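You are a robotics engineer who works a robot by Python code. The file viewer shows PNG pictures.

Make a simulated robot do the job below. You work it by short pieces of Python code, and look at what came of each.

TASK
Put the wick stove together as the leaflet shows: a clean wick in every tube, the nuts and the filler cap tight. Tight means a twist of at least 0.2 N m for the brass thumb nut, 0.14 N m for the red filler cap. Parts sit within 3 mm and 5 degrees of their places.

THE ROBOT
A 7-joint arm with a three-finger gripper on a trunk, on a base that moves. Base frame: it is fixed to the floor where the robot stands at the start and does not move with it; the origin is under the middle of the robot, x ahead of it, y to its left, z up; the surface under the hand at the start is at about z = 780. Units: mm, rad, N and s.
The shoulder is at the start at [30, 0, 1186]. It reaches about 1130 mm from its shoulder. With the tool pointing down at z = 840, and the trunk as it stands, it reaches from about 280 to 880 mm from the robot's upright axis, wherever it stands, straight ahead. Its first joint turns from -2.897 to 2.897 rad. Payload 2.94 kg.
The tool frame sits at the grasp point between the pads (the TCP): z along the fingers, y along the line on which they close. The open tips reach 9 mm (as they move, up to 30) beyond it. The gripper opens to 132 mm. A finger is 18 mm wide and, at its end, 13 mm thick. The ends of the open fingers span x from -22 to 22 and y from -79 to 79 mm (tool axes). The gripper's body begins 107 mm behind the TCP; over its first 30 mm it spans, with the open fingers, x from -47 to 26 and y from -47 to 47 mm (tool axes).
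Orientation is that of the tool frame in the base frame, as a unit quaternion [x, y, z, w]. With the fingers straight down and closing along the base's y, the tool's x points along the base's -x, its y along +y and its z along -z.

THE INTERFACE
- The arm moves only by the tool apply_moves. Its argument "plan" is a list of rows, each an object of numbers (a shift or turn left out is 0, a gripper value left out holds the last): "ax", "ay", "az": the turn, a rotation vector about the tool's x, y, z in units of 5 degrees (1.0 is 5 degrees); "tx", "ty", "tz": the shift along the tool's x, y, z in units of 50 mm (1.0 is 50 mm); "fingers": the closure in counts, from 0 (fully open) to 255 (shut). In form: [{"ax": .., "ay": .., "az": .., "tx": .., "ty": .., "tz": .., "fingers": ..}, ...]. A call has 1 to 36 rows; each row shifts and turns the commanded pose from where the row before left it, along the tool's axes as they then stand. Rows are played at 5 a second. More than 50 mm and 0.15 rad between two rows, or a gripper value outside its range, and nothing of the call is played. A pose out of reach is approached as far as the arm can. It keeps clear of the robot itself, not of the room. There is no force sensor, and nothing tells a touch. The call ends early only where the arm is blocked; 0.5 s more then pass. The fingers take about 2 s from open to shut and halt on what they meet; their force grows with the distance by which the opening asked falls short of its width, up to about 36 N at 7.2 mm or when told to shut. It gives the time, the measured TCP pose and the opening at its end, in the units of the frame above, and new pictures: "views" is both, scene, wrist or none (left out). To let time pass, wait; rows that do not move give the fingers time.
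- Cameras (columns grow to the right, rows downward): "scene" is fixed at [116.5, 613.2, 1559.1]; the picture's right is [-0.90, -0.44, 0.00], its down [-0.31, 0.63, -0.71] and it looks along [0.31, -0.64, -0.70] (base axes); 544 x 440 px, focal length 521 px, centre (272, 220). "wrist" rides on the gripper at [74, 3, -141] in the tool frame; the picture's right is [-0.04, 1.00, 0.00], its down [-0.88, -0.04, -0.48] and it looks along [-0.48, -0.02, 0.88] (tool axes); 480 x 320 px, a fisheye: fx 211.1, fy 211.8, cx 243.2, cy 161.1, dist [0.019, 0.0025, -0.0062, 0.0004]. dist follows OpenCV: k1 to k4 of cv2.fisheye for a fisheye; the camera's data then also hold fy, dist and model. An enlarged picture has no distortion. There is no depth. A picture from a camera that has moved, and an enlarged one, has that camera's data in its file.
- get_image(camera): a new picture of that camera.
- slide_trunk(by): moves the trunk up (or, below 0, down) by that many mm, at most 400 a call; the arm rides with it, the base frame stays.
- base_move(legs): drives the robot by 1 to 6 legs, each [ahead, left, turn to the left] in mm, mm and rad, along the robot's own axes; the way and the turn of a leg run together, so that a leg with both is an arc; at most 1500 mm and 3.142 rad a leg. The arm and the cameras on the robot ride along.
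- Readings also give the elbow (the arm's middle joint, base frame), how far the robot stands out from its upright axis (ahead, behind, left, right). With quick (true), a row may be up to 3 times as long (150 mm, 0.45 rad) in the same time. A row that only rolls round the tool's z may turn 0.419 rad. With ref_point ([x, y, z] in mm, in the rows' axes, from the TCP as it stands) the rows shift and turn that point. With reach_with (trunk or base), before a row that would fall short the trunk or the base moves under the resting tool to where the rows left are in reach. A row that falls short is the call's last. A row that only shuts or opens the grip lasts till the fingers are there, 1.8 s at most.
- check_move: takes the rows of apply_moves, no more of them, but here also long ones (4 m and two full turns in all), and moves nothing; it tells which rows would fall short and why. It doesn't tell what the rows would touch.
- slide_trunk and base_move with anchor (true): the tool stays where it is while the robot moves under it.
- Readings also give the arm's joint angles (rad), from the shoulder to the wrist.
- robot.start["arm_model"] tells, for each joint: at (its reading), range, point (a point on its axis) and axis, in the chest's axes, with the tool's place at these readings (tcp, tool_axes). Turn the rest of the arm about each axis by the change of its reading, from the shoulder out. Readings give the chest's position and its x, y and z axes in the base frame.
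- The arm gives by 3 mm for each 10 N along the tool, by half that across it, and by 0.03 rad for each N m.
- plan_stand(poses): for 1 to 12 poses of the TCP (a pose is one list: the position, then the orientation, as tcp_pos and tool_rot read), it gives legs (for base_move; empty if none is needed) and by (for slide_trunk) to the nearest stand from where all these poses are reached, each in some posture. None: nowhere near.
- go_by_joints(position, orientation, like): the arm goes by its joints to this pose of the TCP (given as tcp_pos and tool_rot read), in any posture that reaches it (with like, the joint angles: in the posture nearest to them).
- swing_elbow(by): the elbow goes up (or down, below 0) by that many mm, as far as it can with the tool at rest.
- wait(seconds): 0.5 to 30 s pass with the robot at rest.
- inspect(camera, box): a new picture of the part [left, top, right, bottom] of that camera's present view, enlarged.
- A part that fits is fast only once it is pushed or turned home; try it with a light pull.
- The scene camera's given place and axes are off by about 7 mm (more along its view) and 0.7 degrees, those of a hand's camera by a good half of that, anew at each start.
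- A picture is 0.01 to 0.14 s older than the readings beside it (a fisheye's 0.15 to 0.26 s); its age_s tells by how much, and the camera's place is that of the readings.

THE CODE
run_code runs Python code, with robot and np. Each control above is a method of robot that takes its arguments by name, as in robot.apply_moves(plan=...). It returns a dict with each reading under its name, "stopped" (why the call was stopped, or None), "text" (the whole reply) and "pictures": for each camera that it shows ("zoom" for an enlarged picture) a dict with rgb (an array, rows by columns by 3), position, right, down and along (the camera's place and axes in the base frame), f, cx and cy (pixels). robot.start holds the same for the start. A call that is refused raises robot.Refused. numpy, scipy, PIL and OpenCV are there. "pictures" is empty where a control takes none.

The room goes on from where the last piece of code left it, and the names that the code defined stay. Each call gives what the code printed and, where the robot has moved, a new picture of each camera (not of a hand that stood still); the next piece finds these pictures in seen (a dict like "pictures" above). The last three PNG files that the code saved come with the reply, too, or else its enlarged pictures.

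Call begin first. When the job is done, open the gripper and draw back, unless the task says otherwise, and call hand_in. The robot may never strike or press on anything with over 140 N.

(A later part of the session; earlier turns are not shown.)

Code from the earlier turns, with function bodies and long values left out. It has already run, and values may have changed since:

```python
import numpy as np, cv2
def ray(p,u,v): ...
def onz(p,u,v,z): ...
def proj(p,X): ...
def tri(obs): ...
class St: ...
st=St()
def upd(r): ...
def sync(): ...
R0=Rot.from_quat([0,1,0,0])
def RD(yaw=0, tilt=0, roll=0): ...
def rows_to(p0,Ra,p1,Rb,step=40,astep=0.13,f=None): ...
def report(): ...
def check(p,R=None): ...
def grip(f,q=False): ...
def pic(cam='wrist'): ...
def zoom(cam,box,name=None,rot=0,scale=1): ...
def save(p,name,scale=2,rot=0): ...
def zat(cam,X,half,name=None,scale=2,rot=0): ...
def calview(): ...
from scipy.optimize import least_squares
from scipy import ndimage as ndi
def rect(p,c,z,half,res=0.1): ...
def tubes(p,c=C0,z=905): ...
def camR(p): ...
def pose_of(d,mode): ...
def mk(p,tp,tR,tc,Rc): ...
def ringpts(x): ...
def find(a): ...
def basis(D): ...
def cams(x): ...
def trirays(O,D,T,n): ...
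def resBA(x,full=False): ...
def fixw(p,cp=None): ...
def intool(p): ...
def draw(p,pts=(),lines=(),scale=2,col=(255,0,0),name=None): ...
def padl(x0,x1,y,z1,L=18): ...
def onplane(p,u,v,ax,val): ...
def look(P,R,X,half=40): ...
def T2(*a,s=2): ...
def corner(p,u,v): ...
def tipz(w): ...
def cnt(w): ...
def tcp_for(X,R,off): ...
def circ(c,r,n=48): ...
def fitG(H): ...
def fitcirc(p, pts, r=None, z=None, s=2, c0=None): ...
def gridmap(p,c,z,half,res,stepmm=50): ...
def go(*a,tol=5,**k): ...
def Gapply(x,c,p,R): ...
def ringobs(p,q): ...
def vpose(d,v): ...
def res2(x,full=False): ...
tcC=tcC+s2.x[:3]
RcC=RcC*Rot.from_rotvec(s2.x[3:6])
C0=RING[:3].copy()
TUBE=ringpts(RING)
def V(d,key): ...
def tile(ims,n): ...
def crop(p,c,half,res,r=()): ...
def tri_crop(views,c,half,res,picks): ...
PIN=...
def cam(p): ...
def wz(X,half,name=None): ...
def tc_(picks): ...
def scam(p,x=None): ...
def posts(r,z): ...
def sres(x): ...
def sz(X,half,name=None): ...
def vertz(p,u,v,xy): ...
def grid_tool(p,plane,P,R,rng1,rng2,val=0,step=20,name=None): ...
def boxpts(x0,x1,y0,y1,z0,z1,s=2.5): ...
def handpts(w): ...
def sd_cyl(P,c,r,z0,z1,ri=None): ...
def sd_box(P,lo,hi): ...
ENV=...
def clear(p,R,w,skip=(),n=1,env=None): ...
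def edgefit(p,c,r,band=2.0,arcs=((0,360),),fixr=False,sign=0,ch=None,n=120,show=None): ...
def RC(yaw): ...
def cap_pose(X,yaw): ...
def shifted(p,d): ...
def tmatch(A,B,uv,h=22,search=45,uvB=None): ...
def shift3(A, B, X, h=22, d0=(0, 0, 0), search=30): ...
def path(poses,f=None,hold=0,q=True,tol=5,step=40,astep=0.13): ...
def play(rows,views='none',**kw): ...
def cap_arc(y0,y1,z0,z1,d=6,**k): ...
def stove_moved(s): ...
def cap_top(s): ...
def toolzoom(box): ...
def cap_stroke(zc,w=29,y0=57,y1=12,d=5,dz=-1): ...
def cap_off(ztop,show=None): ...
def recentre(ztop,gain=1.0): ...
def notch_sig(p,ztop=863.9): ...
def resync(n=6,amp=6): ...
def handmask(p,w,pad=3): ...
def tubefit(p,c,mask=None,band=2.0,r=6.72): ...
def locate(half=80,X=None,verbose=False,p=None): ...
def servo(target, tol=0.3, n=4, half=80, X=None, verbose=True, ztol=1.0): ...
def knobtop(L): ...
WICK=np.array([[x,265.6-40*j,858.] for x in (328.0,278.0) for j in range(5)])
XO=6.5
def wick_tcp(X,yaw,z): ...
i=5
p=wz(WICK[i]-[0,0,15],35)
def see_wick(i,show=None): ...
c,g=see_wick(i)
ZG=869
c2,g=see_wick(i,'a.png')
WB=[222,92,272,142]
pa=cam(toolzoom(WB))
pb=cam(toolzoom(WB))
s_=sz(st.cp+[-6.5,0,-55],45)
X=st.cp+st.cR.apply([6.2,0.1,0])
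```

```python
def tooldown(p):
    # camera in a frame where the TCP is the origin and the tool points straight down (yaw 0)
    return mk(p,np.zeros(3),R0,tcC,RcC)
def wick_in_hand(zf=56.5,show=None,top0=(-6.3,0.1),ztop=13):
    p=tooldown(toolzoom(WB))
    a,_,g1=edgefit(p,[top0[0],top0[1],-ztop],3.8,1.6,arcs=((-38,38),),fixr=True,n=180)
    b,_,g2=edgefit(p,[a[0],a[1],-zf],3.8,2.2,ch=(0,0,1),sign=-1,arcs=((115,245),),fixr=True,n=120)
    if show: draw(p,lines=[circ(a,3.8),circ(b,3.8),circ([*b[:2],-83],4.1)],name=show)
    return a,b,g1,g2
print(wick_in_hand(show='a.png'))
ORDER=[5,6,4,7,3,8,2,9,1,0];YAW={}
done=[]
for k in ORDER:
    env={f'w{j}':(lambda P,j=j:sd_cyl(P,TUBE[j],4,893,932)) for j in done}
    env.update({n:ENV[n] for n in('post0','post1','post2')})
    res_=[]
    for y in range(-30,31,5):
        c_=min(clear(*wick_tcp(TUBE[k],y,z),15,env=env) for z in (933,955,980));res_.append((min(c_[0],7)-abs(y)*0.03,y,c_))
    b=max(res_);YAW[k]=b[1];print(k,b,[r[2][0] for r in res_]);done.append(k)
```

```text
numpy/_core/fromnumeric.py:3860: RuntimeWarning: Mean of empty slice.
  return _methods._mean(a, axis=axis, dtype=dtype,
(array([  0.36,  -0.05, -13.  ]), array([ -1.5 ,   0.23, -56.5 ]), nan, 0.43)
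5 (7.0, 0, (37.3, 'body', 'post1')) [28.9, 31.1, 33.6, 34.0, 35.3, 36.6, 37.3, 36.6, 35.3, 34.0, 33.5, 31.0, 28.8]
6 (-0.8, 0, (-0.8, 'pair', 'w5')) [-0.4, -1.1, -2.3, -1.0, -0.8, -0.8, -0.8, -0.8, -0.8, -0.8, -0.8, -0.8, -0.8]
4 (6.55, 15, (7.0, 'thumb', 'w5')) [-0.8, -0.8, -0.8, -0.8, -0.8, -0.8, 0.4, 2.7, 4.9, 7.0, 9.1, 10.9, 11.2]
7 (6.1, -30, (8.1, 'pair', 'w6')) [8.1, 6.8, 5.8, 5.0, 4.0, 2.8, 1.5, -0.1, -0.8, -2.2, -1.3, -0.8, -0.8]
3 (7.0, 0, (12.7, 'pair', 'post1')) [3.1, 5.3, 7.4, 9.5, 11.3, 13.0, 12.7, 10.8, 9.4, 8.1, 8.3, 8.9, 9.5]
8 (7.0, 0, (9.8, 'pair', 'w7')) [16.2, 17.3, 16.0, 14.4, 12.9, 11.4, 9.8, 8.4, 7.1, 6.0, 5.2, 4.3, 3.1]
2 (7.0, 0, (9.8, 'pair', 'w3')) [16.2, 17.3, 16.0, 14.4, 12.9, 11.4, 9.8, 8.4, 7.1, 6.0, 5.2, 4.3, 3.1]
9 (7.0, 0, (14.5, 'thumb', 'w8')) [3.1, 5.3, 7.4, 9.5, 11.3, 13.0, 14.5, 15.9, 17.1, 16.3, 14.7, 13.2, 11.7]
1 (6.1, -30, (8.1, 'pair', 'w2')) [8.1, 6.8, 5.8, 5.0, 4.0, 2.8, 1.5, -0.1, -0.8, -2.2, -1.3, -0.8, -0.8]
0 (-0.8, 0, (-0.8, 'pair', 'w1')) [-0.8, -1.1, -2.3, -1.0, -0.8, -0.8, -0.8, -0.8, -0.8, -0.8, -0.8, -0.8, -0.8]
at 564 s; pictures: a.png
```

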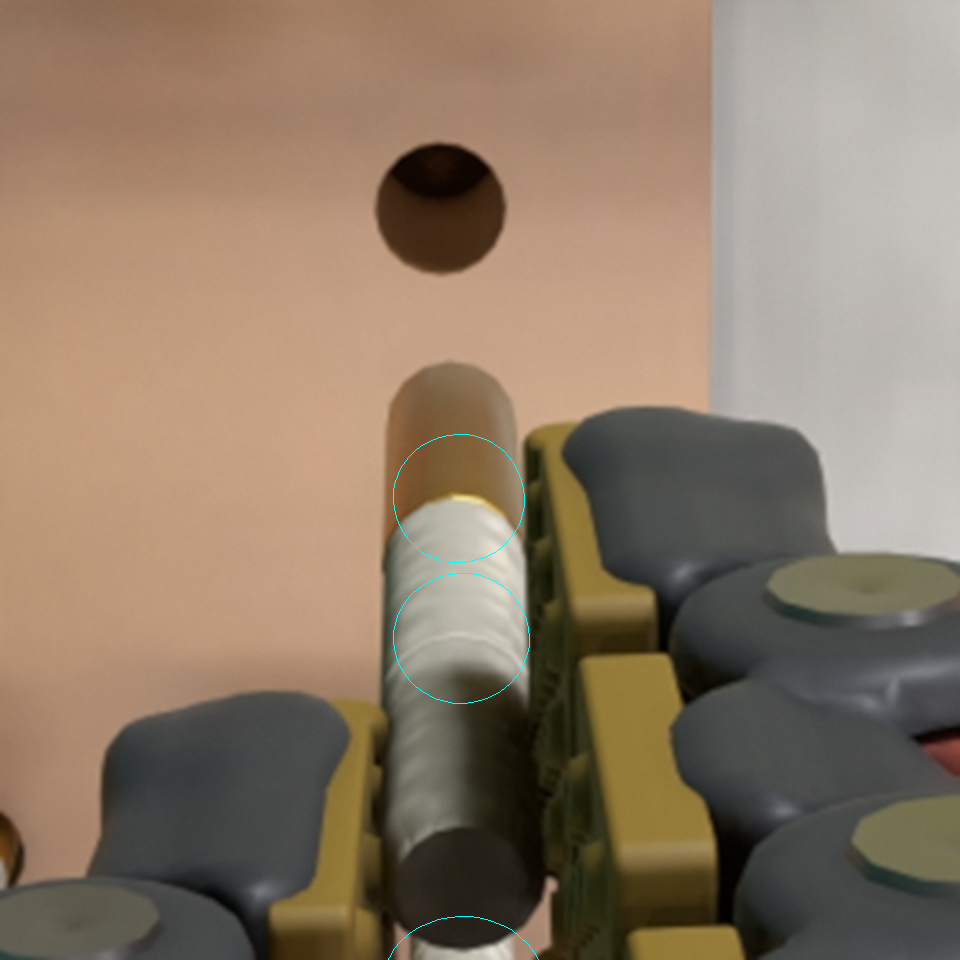

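```python
WB=[221,102,273,154]
print(wick_in_hand(show='a.png'))
for ORDER in ([5,6,4,7,3,8,2,9,1,0],[7,6,5,4,3,8,2,9,0,1],[7,8,6,9,5,0,4,3,2,1],[7,8,6,9,5,0,1,4,2,3]):
    YAW={};done=[];o=[]
    for k in ORDER:
        env={f'w{j}':(lambda P,j=j:sd_cyl(P,TUBE[j],3.9,893,924)) for j in done}
        env.update({n:ENV[n] for n in('post0','post1','post2')})
        res_=[]
        for y in range(-35,36,5):
            c_=min(clear(*wick_tcp(TUBE[k],y,z),14,env=env) for z in (935,955));res_.append((min(c_[0],6)-abs(y)*0.02,y,c_))
        b=max(res_);YAW[k]=b[1];o.append((k,b[1],b[2][0]));done.append(k)
    print(o)
```

```text
(array([  0.88,  -1.68, -13.  ]), array([  1.74,  -0.34, -56.5 ]), 0.58, 0.43)
[(5, 0, 37.7), (6, 15, 4.0), (4, 10, 7.0), (7, -15, 6.2), (3, 0, 13.0), (8, 0, 9.9), (2, 0, 9.9), (9, 0, 15.6), (1, -15, 6.2), (0, 15, 4.0)]
[(7, 0, 16.5), (6, -15, 6.2), (5, 35, 4.4), (4, 10, 7.0), (3, 0, 13.0), (8, 0, 9.9), (2, 0, 9.9), (9, 0, 15.6), (0, 10, 7.0), (1, 0, 2.6)]
[(7, 0, 16.5), (8, 0, 9.9), (6, -15, 6.2), (9, 0, 15.6), (5, 35, 4.4), (0, 10, 7.0), (4, 10, 7.0), (3, 0, 13.0), (2, 0, 9.9), (1, 0, 2.6)]
[(7, 0, 16.5), (8, 0, 9.9), (6, -15, 6.2), (9, 0, 15.6), (5, 35, 4.4), (0, 10, 7.0), (1, 35, 4.4), (4, 10, 7.0), (2, -15, 6.2), (3, 10, 7.8)]
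at 564 s; pictures: a.png
```

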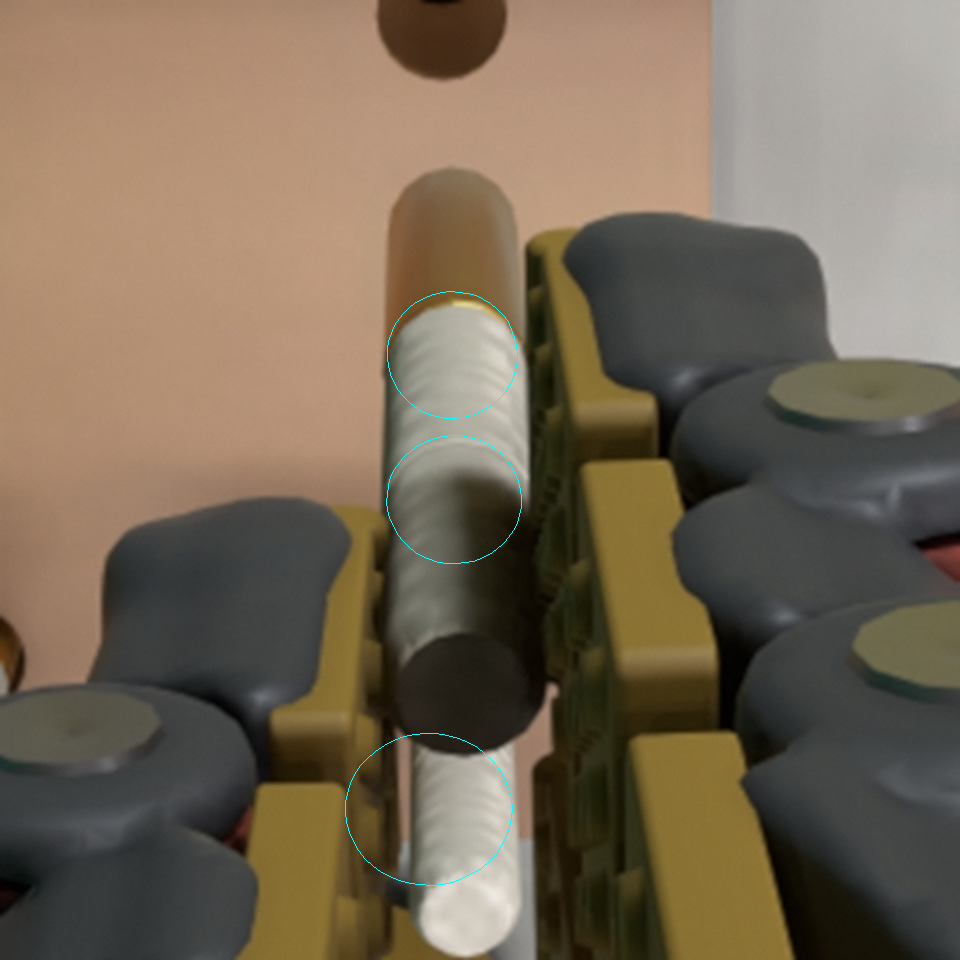

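```python
def edgefit(p,c,r,band=2.0,arcs=((0,360),),fixr=False,sign=0,ch=None,n=120,show=None):
    c=np.array(c,float);r0=r
    for it in range(3):
        a=np.radians(np.concatenate([np.arange(a0,a1+1e-6,360/n) for a0,a1 in arcs]));rs=np.arange(-band,band+1e-6,0.04)+r
        X=np.stack([c[0]+np.cos(a)[:,None]*rs,c[1]+np.sin(a)[:,None]*rs,np.full((len(a),len(rs)),c[2])],-1)
        uv=proj(p,X.reshape(-1,3)).reshape(len(a),len(rs),2).astype(np.float32)
        im=cv2.remap(p['rgb'].astype(np.float32),uv[...,0]-.5,uv[...,1]-.5,cv2.INTER_CUBIC)
        H,W=p['rgb'].shape[:2];ok=((uv[...,0]>2)&(uv[...,0]<W-2)&(uv[...,1]>2)&(uv[...,1]<H-2)).all(1)
        g=ndi.gaussian_filter1d(im,4,axis=1,order=1,mode='nearest')
        g=np.linalg.norm(g,axis=2) if ch is None else (g@np.array(ch,float))*(sign if sign else 1)
        k=g.argmax(1);ok&=(k>1)&(k<len(rs)-2);E=X[np.arange(len(a)),k][ok]
        if len(E)<4: return c,r,0.0
        f=lambda x:np.r_[np.hypot(E[:,0]-c[0]-x[0],E[:,1]-c[1]-x[1])-(r0 if fixr else r+x[2]),x*0.01]
        s=least_squares(f,np.zeros(3),bounds=(-band,band),loss='soft_l1',f_scale=0.2)
        s=least_squares(f,s.x,bounds=(-band,band),loss='cauchy',f_scale=0.12)
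        c[:2]+=s.x[:2];r=r0 if fixr else r+s.x[2];band=max(band*0.7,0.8)
    if show: draw(p,lines=[circ(c,r)],pts=[c],name=show)
    return c,round(float(r),2),round(float(np.mean(np.abs(s.fun[:-3])<0.2)*ok.mean()),2)
ORDER=[5,6,4,7,3,8,2,9,1,0];YAW={5:0,6:15,4:10,7:-15,3:0,8:0,2:0,9:0,1:-15,0:15}
for zf in (56.5,58.5,60): print(wick_in_hand(zf,show='a.png'))
```

```text
(array([ -5.58,   0.07, -13.  ]), array([ -5.76,   0.01, -56.5 ]), 0.95, 1.0)
(array([ -5.58,   0.06, -13.  ]), array([ -5.18,   0.01, -58.5 ]), 0.95, 1.0)
(array([ -5.58,   0.07, -13.  ]), array([ -4.73,  -0.  , -60.  ]), 0.95, 1.0)
at 564 s; pictures: a.png
```

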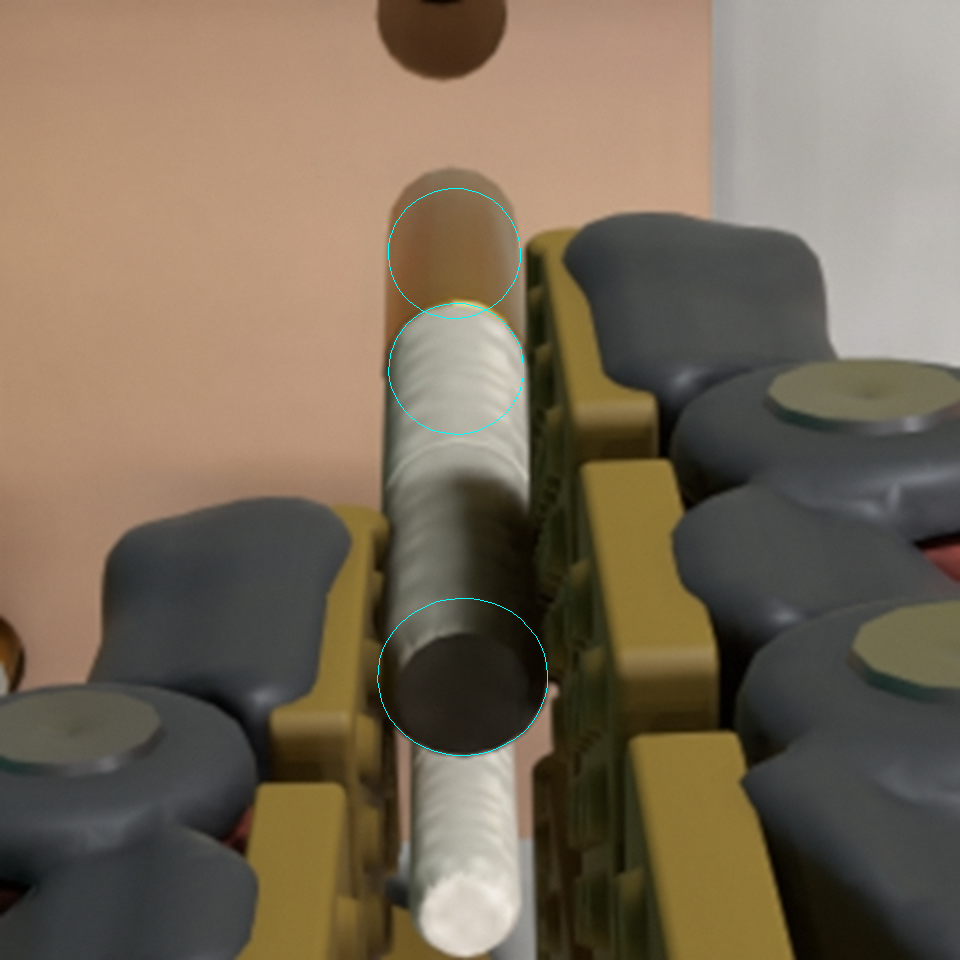

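```python
off=np.array([5.7,0.0,0])
def wt(k,z,yaw=None,o=None):
    R=RD(YAW[k] if yaw is None else yaw);return np.array([TUBE[k][0],TUBE[k][1],z])-R.apply(off if o is None else o),R
k=5
go([st.cp[0],st.cp[1],1135],q=True)
go(*wt(k,1135),q=True)
go(*wt(k,1010),q=True)
go(*wt(k,985),step=10,hold=3)
L=locate(verbose=True);print(L['d'],L['rot'],L['n'],L['rms'])
X=st.cp+L['d']+L['R'].apply(off+[0,0,83]);print('tip',X-TUBE[k])
p=toolzoom(WB);q=mk(p,st.cp+L['d'],L['R'],tcC,RcC);draw(q,lines=[circ(TUBE[k],6.72),circ(X,4.1)],name='a.png')
s_=sz(TUBE[k]+[0,0,15],45);draw(s_,lines=[circ(TUBE[k],6.72),circ(X,4.1),circ(X+[0,0,26],4.1)],name='b.png')
```

```text
t=569.9 p=[322.6 -60.  986.6] err=[ 0.2  -0.68  1.6 ] rerr=[0.   0.   0.23] w=8.3 q=[ 0.15 -0.14  0.76  1.9   0.    0.62 -0.15] stop=None
[(0, [-0.39, 1.35], np.float64(7.11), np.float64(0.57)), (5, [-0.38, 0.95], np.float64(6.77), np.float64(0.5)), (6, [-0.39, 1.06], np.float64(6.82), np.float64(0.93)), (7, [-0.16, 1.24], np.float64(7.05), np.float64(0.57))]
[ 0.35 -1.05  0.11] [-0.01  0.01 -0.17] 4 0.6696319836968633
tip [ 0.37 -1.04  8.98]
at 570 s; pictures: scene, wrist, a.png, b.png
```

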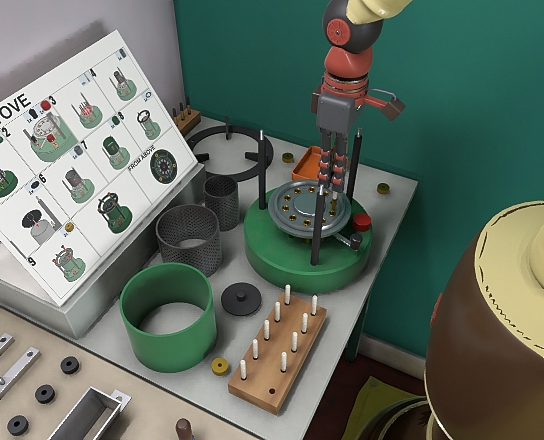

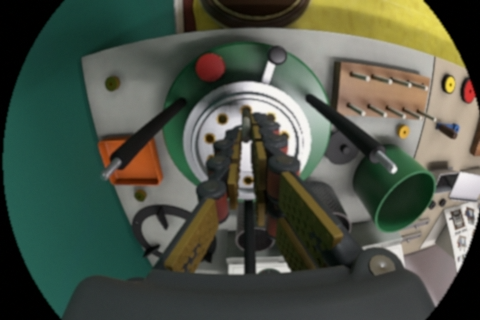

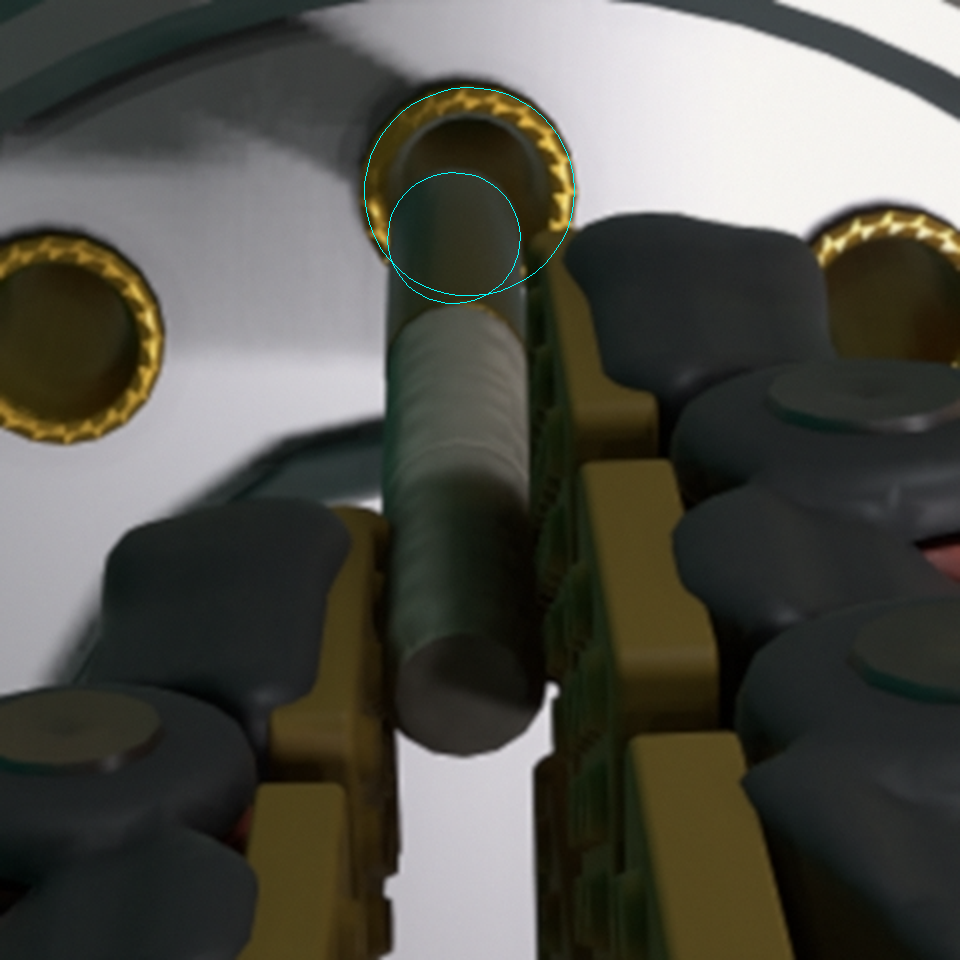

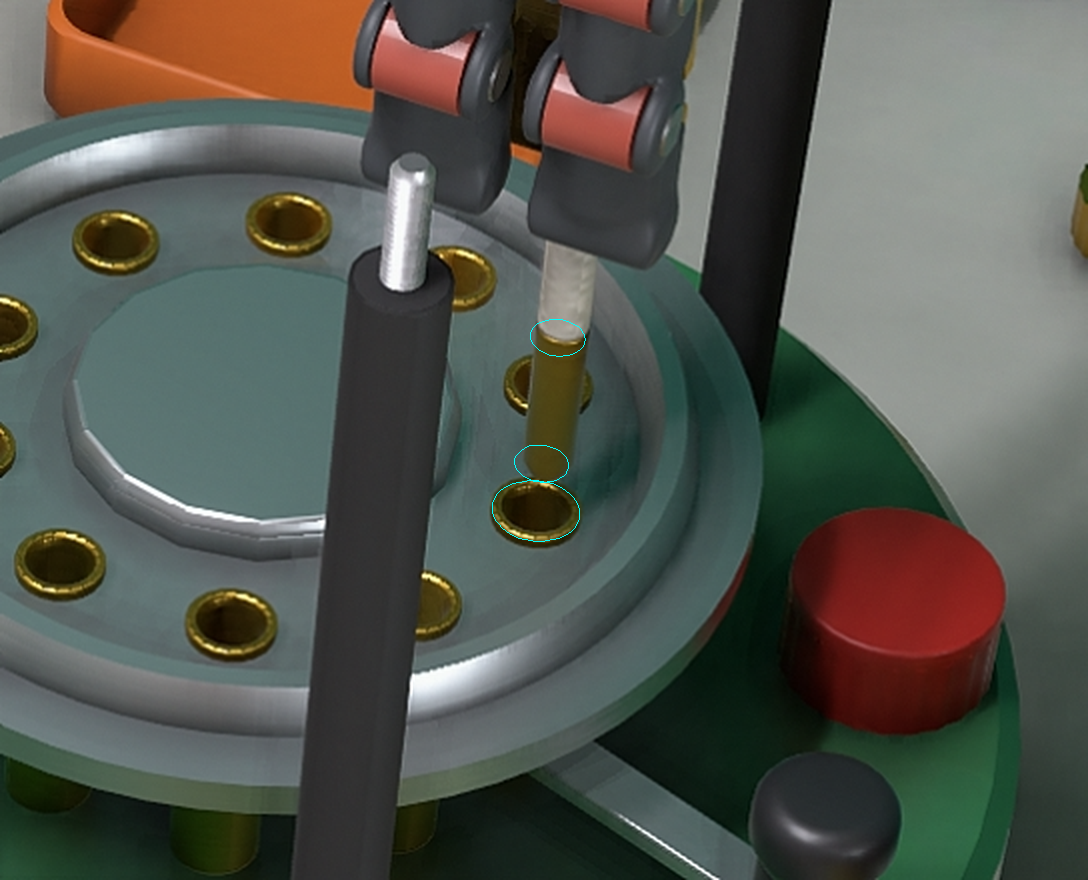

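```python
def side_scene(s,X,z0,z1,r,band=3.0):
    # sideways offset of a vertical rod seen by the scene camera, against the vertical through X
    v=np.array(X,float)-s['position'];side=np.cross(v,[0,0,1]);side/=np.linalg.norm(side)
    us=np.arange(-r-band-1,r+band+1,0.05);zs=np.arange(z0,z1,0.5)
    P=np.array([X[0],X[1],0])+us[None,:,None]*side+zs[:,None,None]*np.array([0,0,1.])
    uv=proj(s,P.reshape(-1,3)).reshape(len(zs),len(us),2).astype(np.float32)
    im=cv2.remap(s['rgb'].astype(np.float32),uv[...,0]-.5,uv[...,1]-.5,cv2.INTER_CUBIC)
    G=np.median(np.linalg.norm(ndi.gaussian_filter1d(im,4,axis=1,order=1),axis=2),0)
    cs=np.arange(-band,band,0.02);sc=np.max([np.sqrt(np.interp(cs-rr,us,G)*np.interp(cs+rr,us,G)) for rr in (r-0.2,r-0.1,r,r+0.1,r+0.2)],0)
    j=sc.argmax();return cs[j],side,float(sc[j]),float(sc[j]/np.median(sc))
def wick_err(k,off,usescene=True):
    L=locate(70,X=(TUBE[k]+C0)/2)
    d=L['d'] if L else st.p-st.cp;R=L['R'] if L else st.R
    X=st.cp+d+R.apply(off+[0,0,83]);ew=(X-TUBE[k])[:2]
    s=sz(TUBE[k]+[0,0,20],45)
    uf,side,a1,b1=side_scene(s,TUBE[k],X[2]+2,X[2]+24,4.1)
    uw,_,a2,b2=side_scene(s,TUBE[k],X[2]+31,X[2]+42,3.85)
    e=ew.copy();xa=st.cR.apply([1,0,0])[:2]
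    good=[u for u,a,b in((uf,a1,b1),(uw,a2,b2)) if b>2.5 and abs(u-ew@side[:2])<1.8]
    if usescene and good:
        e=ew+xa*(np.mean(good)-ew@side[:2])/(xa@side[:2])
    print(f'  wrist {ew} n={L["n"] if L else 0} z={X[2]-TUBE[k][2]:.1f} | side wrist {ew@side[:2]:.2f} ferrule {uf:.2f}({b1:.1f}) cotton {uw:.2f}({b2:.1f}) -> {e}')
    return e,s
off=np.array([6.4,0.0,0])
for it in range(5):
    e,s_=wick_err(k,off)
    if np.linalg.norm(e)<0.45 and it>0: break
    go([*(st.cp[:2]-0.8*e),981],hold=3,q=True)
save(s_,'a.png')
```

```text
wrist [-0.36 -1.05] n=4 z=9.0 | side wrist 0.64 ferrule 0.50(4.7) cotton 0.40(7.3) -> [-0.15 -1.05]
  wrist [-0.91  0.02] n=3 z=5.5 | side wrist 0.87 ferrule 0.70(4.7) cotton 0.50(7.4) -> [-0.63  0.02]
  wrist [ 0.5 -0.1] n=4 z=4.3 | side wrist -0.45 ferrule -0.06(4.5) cotton -0.50(8.9) -> [ 0.32 -0.1 ]
at 572 s; pictures: scene, wrist, a.png
```

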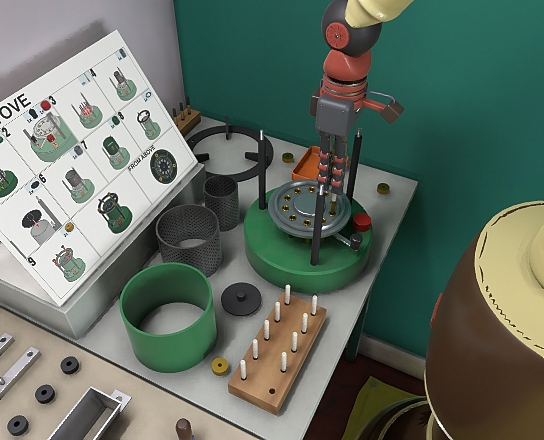

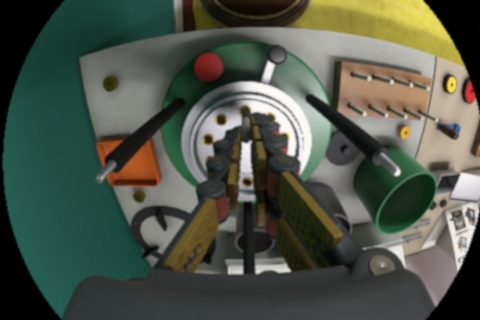

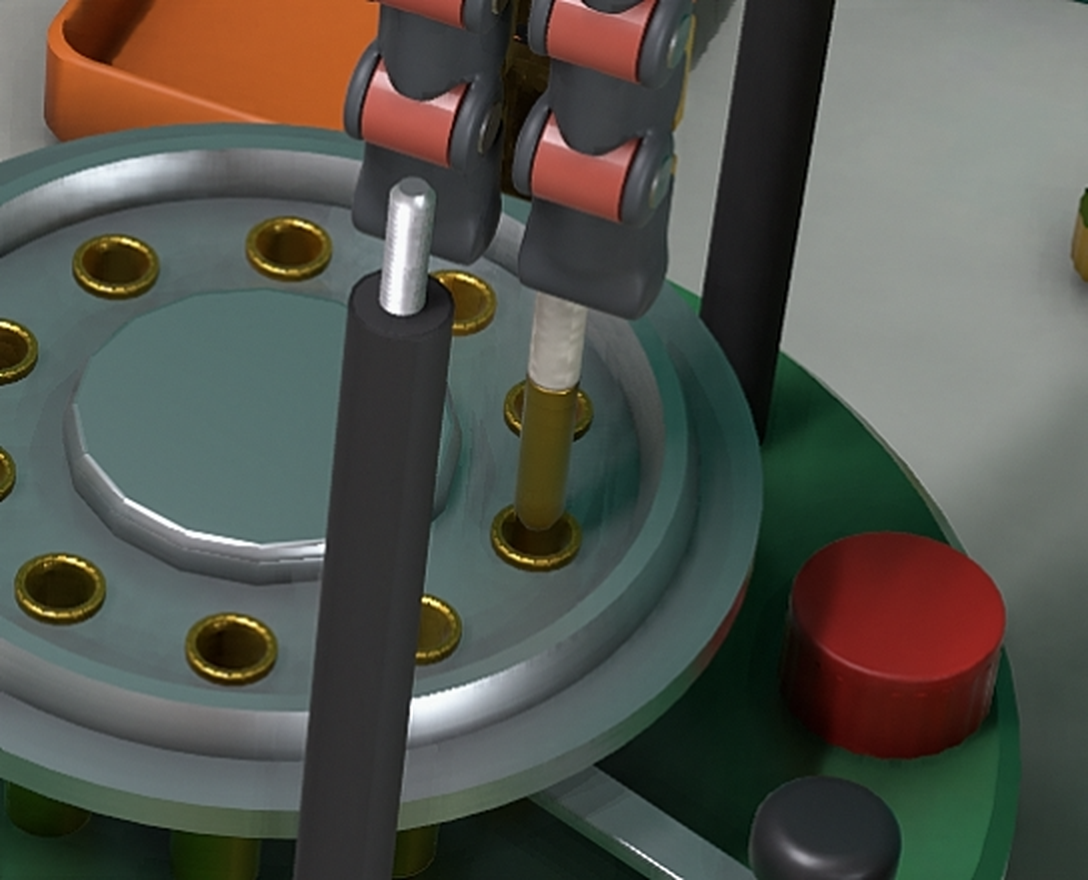

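```python
def wtop():
    p=tooldown(toolzoom(WB));a,_,g=edgefit(p,[-5.7,0.1,-13],3.8,1.6,arcs=((-38,38),),fixr=True,n=180);return np.round(a[:2],2),g
def feed(k,zs,lagmax=2.2,verbose=True):
    XT=TUBE[k]+[0,0,55];sA=sz(XT,45);p0=st.cp.copy();kn=st.cp+st.cR.apply([-13,22,4]);out=[]
    for z in zs:
        go([p0[0],p0[1],z],step=4,hold=1,q=True,tol=7)
        s=sz(XT,45);d,sc=shift3(sA,s,kn,d0=st.cp-p0,h=20,search=20);lag=d[1]-(z-p0[2]);w=wtop();out.append((z,lag))
        if verbose: print(f'  z {z:.1f} true {p0[2]+d[1]:.2f} lag {lag:.2f} side {d[0]:.2f} sc {sc} read {st.p-st.cp} top {w}')
        if lag>lagmax and (st.p-st.cp)[2]>0.8: break
    return s,out
s_,out=feed(k,[977,974,971,967,962,957,952,948,945,942,940,938,936,934,932.5,931])
save(s_,'a.png');save(toolzoom(WB),'b.png')
```

```text
z 977.0 true 980.71 lag 3.71 side -0.05 sc 0.86 read [-0.03  0.09 -0.9 ] top (array([-5.52,  0.07]), 1.0)
  z 974.0 true 979.03 lag 5.03 side -0.09 sc 0.73 read [ 0.07 -0.51  0.3 ] top (array([-5.52,  0.06]), 1.0)
  z 971.0 true 977.23 lag 6.23 side -0.02 sc 0.63 read [-0.73 -0.51 -0.6 ] top (array([-5.52,  0.07]), 1.0)
  z 967.0 true 967.05 lag 0.05 side -0.13 sc 0.44 read [-0.33 -1.51 -0.9 ] top (array([-5.52,  0.07]), 1.0)
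  z 962.0 true 964.95 lag 2.95 side -0.22 sc 0.44 read [ 1.27 -2.81 -0.7 ] top (array([-5.53,  0.07]), 1.0)
  z 957.0 true 962.68 lag 5.68 side -0.11 sc 0.41 read [ 0.27 -0.01  0.4 ] top (array([-5.53,  0.07]), 1.0)
  z 952.0 true 945.60 lag -6.40 side 1.94 sc 0.16 read [-0.43 -1.51  0.4 ] top (array([-5.53,  0.07]), 1.0)
  z 948.0 true 942.16 lag -5.84 side 2.24 sc 0.24 read [-0.33 -1.51 -0.2 ] top (array([-5.56,  0.08]), 1.0)
  z 945.0 true 941.52 lag -3.48 side 2.25 sc 0.22 read [ 0.47 -1.21 -0.4 ] top (array([-5.55,  0.08]), 1.0)
  z 942.0 true 936.24 lag -5.76 side 2.06 sc 0.25 read [-0.43 -0.41  0.2 ] top (array([-5.55,  0.08]), 1.0)
  z 940.0 true 942.45 lag 2.45 side 2.19 sc 0.27 read [ 1.27 -1.21 -0.1 ] top (array([-5.54,  0.03]), 0.85)
  z 938.0 true 942.41 lag 4.41 side 2.08 sc 0.27 read [ 0.17 -0.51  0.8 ] top (array([-5.51,  0.07]), 0.87)
  z 936.0 true 933.99 lag -2.01 side 1.86 sc 0.29 read [ 0.57 -0.21 -0.3 ] top (array([-5.52,  0.31]), 0.72)
  z 934.0 true 935.49 lag 1.49 side 2.13 sc 0.3 read [ 1.37 -1.81 -0.9 ] top (array([-5.52,  0.26]), 0.67)
  z 932.5 true 931.74 lag -0.76 side 2.04 sc 0.25 read [-0.93 -0.81  0.8 ] top (array([-4.35, -0.78]), 0.72)
  z 931.0 true 940.77 lag 9.77 side 2.31 sc 0.24 read [-0.73 -0.41  1.6 ] top (array([-4.28, -0.56]), 0.62)
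at 582 s; pictures: scene, wrist, a.png, b.png
```

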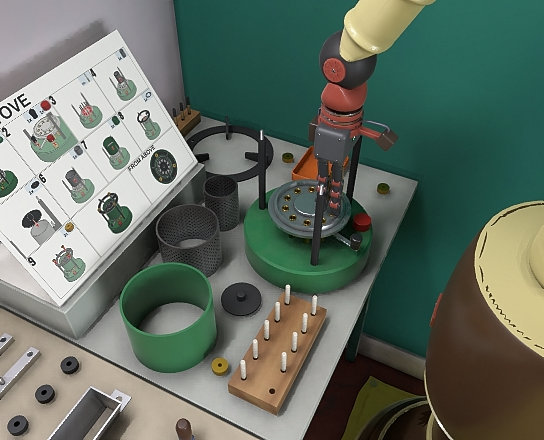

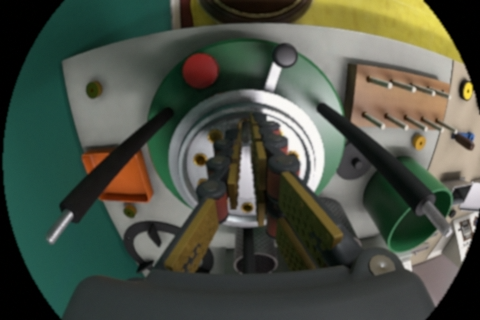

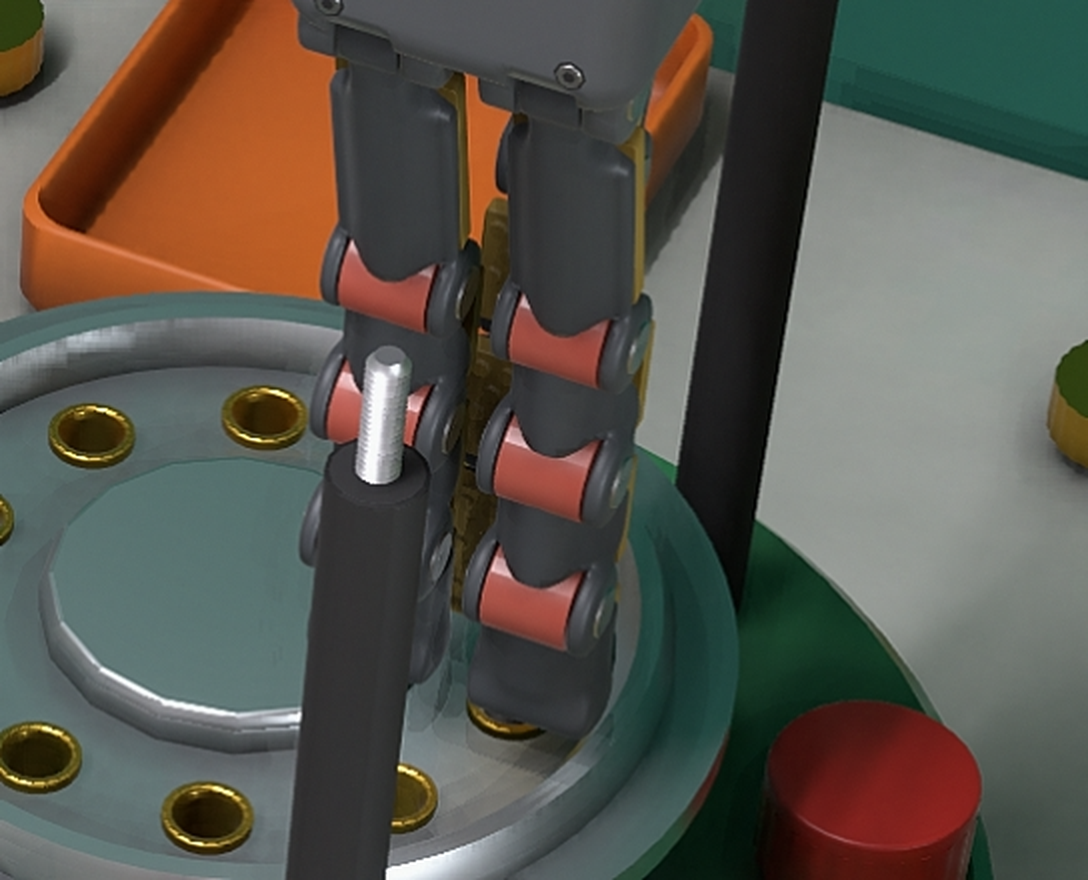

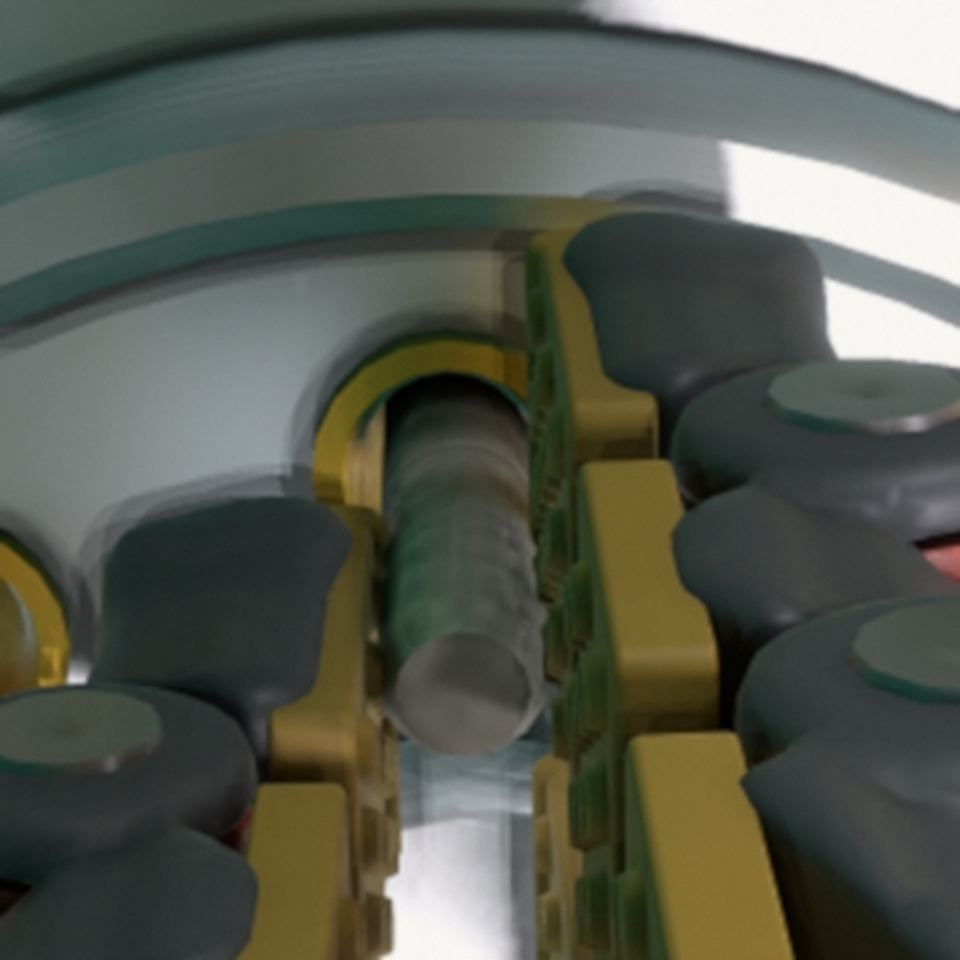

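```python
def feed(k,zs,lagmax=2.2,verbose=True,xf=13):
    XT=TUBE[k]+[0,0,45];sA=sz(XT,45);p0=st.cp.copy();kn=st.cp+st.cR.apply([xf,22,-28]);out=[]
    for z in zs:
        go([p0[0],p0[1],z],step=4,hold=1,q=True,tol=7)
        s=sz(XT,45);d,sc=shift3(sA,s,kn,d0=st.cp-p0,h=20,search=20);lag=d[1]-(z-p0[2]);out.append((z,lag))
        if verbose: print(f'  z {z:.1f} true {p0[2]+d[1]:.2f} lag {lag:.2f} side {d[0]:.2f} sc {sc} read {st.p}')
        if lag>lagmax and (st.p-st.cp)[2]>0.8: break
    return s,out
s_,out=feed(5,[930,929,928],lagmax=2.5);save(toolzoom(WB),'b.png');print(clear(st.p,st.cR,8,n=3))
```

```text
z 930.0 true 929.77 lag -0.23 side 0.07 sc 0.99 read [322.2 -59.1 931.7]
  z 929.0 true 929.61 lag 0.61 side 0.13 sc 0.98 read [322.2 -59.1 931.6]
  z 928.0 true 929.05 lag 1.05 side 0.06 sc 0.99 read [322.7 -58.5 929.4]
[(2.4, 'pair', 'boss'), (2.4, 'pair', 'wall'), (2.4, 'thumb', 'boss')]
at 584 s; pictures: scene, wrist, b.png
```

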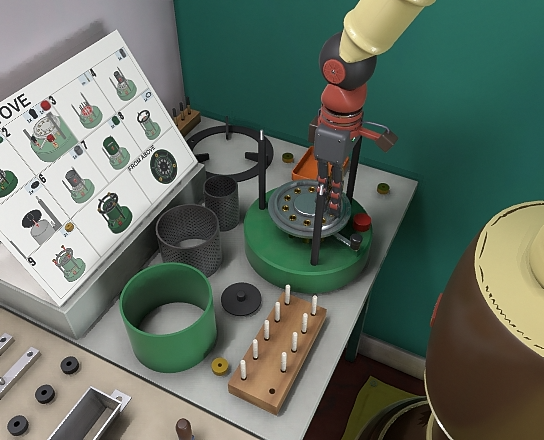

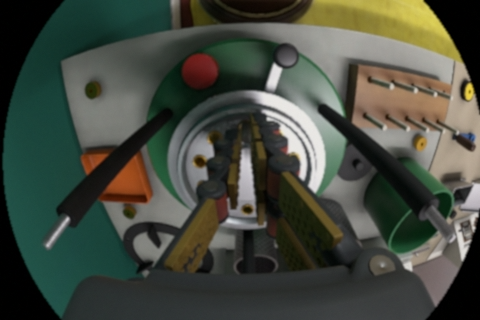

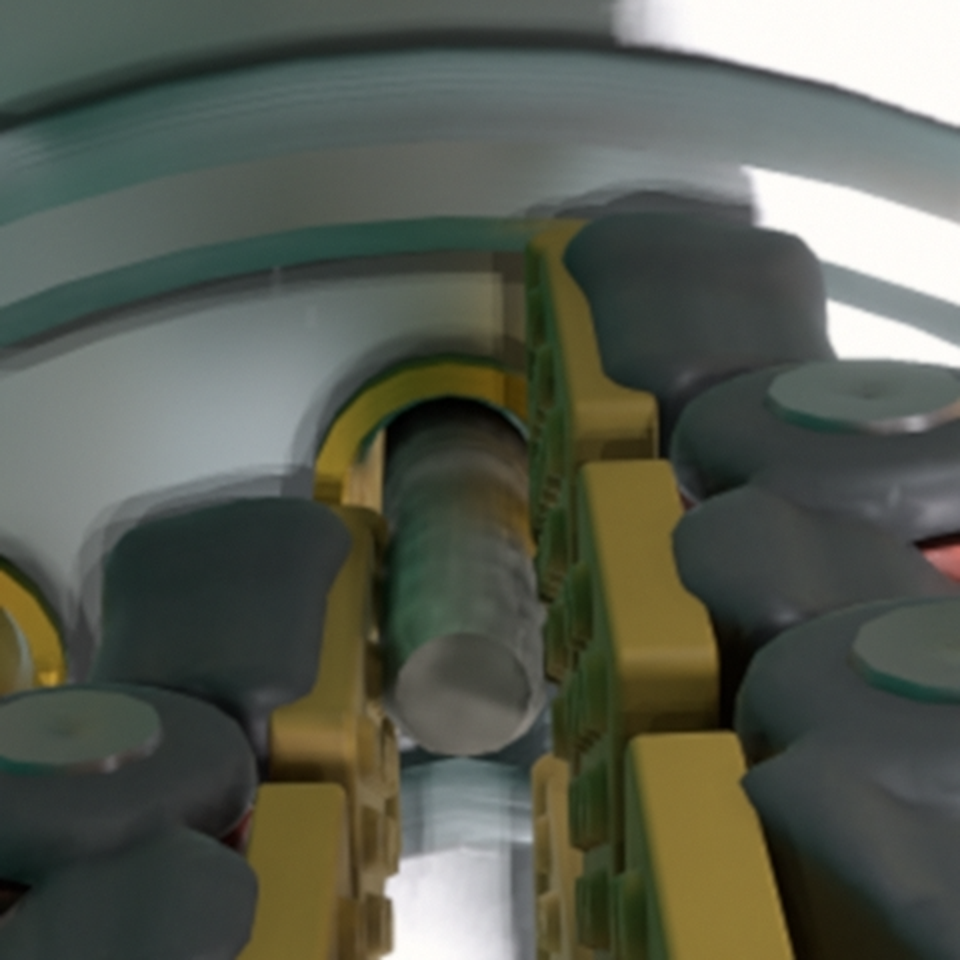

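```python
go([st.cp[0],st.cp[1],929.5],q=True)
grip(cnt(15))
go(st.cp+[0,0,25],step=8,q=True)
go(st.cp+[0,0,50],hold=2)
def wick_height(s,k,show=None):
    # far top edge of the wick in the scene picture -> z of its top
    X=TUBE[k];v=X-s['position'];v[2]=0;v/=np.linalg.norm(v);side=np.cross(v,[0,0,1])
    zs=np.arange(905,945,0.05);us=np.arange(-1,1.01,0.25)
    P=np.array([X[0],X[1],0])+3.0*v+us[None,:,None]*side+zs[:,None,None]*np.array([0,0,1.])
    uv=proj(s,P.reshape(-1,3)).reshape(len(zs),len(us),2).astype(np.float32)
    im=cv2.remap(s['rgb'].astype(np.float32),uv[...,0]-.5,uv[...,1]-.5,cv2.INTER_CUBIC).mean(1)
    g=-ndi.gaussian_filter1d(im[:,2],5,order=1);j=g.argmax()
    if show: draw(s,lines=[circ([*X[:2],zs[j]],3.0)],name=show)
    return round(float(zs[j]),2),round(float(g[j]),2)
s_=sz(TUBE[5]+[0,0,15],45);print(wick_height(s_,5,'a.png'))
```

```text
t=584.6 p=[322.9 -58.1 930.3] err=[-0.13  0.39  0.8 ] rerr=[0.   0.11 0.11] w=15.4 q=[ 0.14 -0.06  0.82  1.88 -0.01  0.5  -0.14] stop=None
t=586.8 p=[ 322.4  -59.5 1003.2] err=[-0.63 -1.01 -1.3 ] rerr=[0.   0.11 0.11] w=15.4 q=[ 0.15 -0.16  0.73  1.91 -0.    0.66 -0.15] stop=None
(919.2, 10.21)
at 587 s; pictures: scene, wrist, a.png
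```

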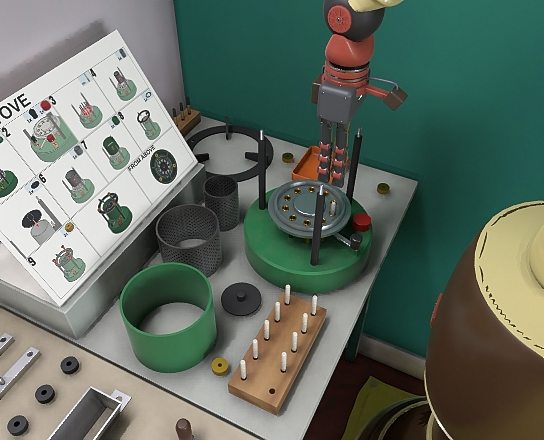

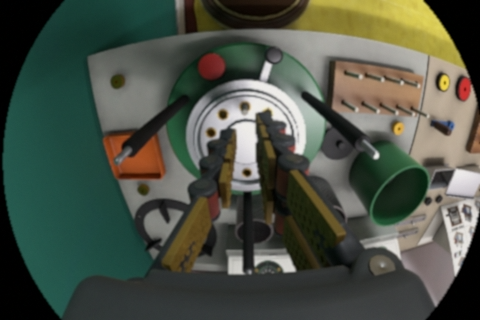

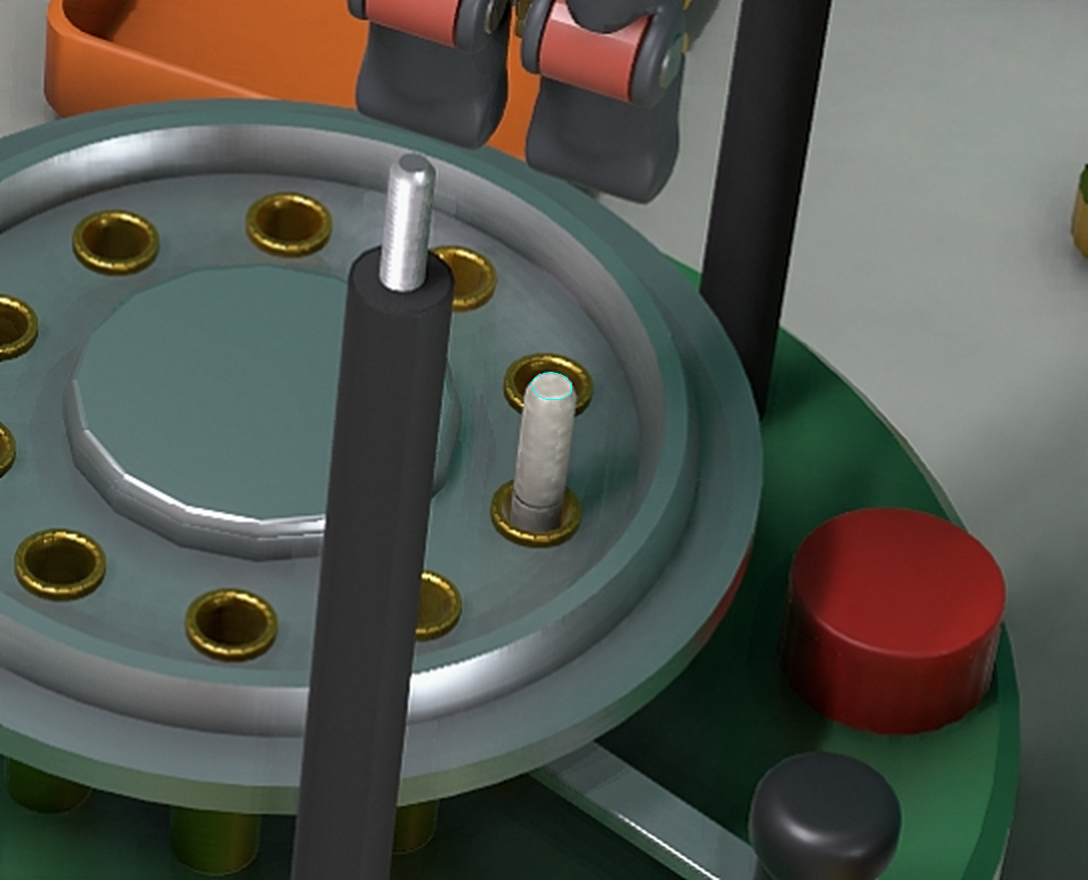

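```python
go([st.cp[0],st.cp[1],955],q=True)
go([st.cp[0],st.cp[1],938],step=6,hold=3)
p=wz(TUBE[5]+[0,0,20],30);c,_,g=edgefit(p,[*TUBE[5][:2],917.2],3.8,2.5,arcs=((-100,100),),fixr=True,n=72,show='b.png');print(c,g,st.cR.inv().apply(c-st.cp))
grip(cnt(10.5),q=True);grip(cnt(3.5));upd(robot.wait(seconds=0.5))
s_,out=feed(5,np.arange(937,924,-1.0),lagmax=3.2)
```

```text
t=588.8 p=[322.2 -58.4 937. ] err=[-0.83  0.09 -1.  ] rerr=[0.   0.11 0.11] w=15.4 q=[ 0.15 -0.08  0.81  1.89 -0.    0.53 -0.14] stop=None
[317.48 -59.6  917.2 ] 0.83 [ 5.56 -1.11 20.8 ]
t=591.2 p=[323.1 -58.1 936.9] err=[ 0.07  0.39 -1.1 ] rerr=[ 0.11 -0.23  0.23] w=8.1 q=[ 0.15 -0.08  0.81  1.89  0.    0.52 -0.15] stop=None
  z 937.0 true 938.00 lag 1.00 side 0.04 sc 1.0 read [323.  -58.1 936.8]
  z 936.0 true 937.96 lag 1.96 side -0.23 sc 1.0 read [323.3 -58.1 936.8]
  z 935.0 true 938.22 lag 3.22 side -0.42 sc 0.97 read [323.6 -58.3 936.7]
at 593 s; pictures: scene, wrist, b.png
```

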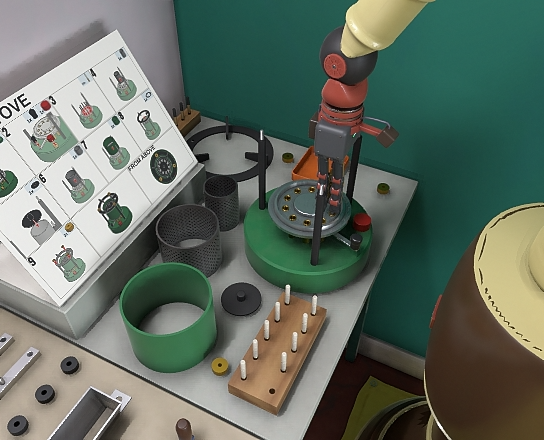

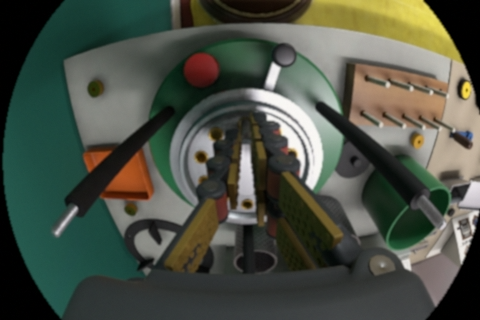

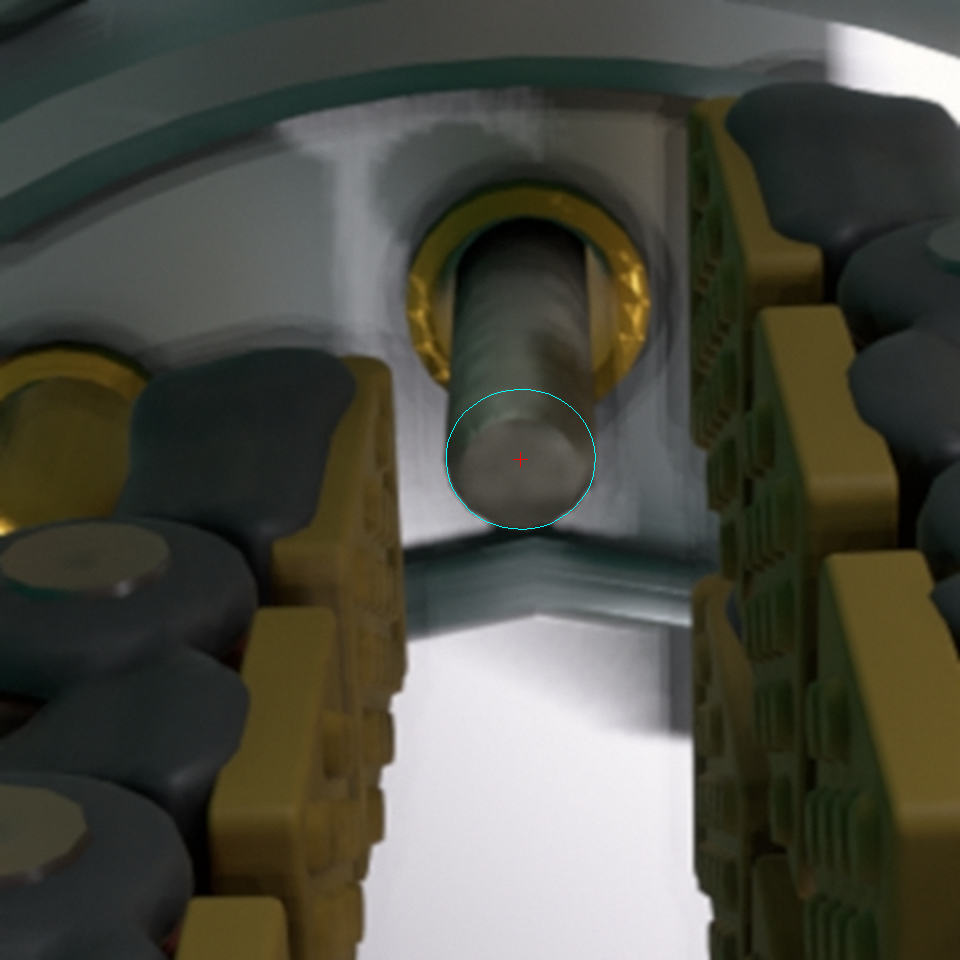

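```python
s_,out=feed(5,[934,933,935,937,938,938.6,939.2,939.8,940.4],lagmax=9)
```

```text
z 934.0 true 934.64 lag 0.64 side 0.12 sc 1.0 read [323.5 -58.1 936.7]
  z 933.0 true 934.53 lag 1.53 side -0.02 sc 1.0 read [323.6 -58.1 936.6]
  z 935.0 true 934.57 lag -0.43 side 0.00 sc 1.0 read [323.6 -58.1 936.6]
  z 937.0 true 934.55 lag -2.45 side 0.10 sc 1.0 read [323.4 -58.  936.7]
  z 938.0 true 934.55 lag -3.45 side 0.44 sc 0.99 read [323.  -57.9 937. ]
  z 938.6 true 935.19 lag -3.41 side 0.74 sc 0.99 read [320.4 -58.1 937.5]
  z 939.2 true 935.55 lag -3.65 side 0.63 sc 1.0 read [320.5 -58.2 937.6]
  z 939.8 true 936.49 lag -3.31 side 0.46 sc 1.0 read [321.3 -59.6 939.4]
  z 940.4 true 936.72 lag -3.68 side 0.77 sc 0.99 read [322.1 -59.1 939.2]
at 598 s; pictures: scene, wrist, 1596_zoom.png, 1598_zoom.png, 1600_zoom.png
```

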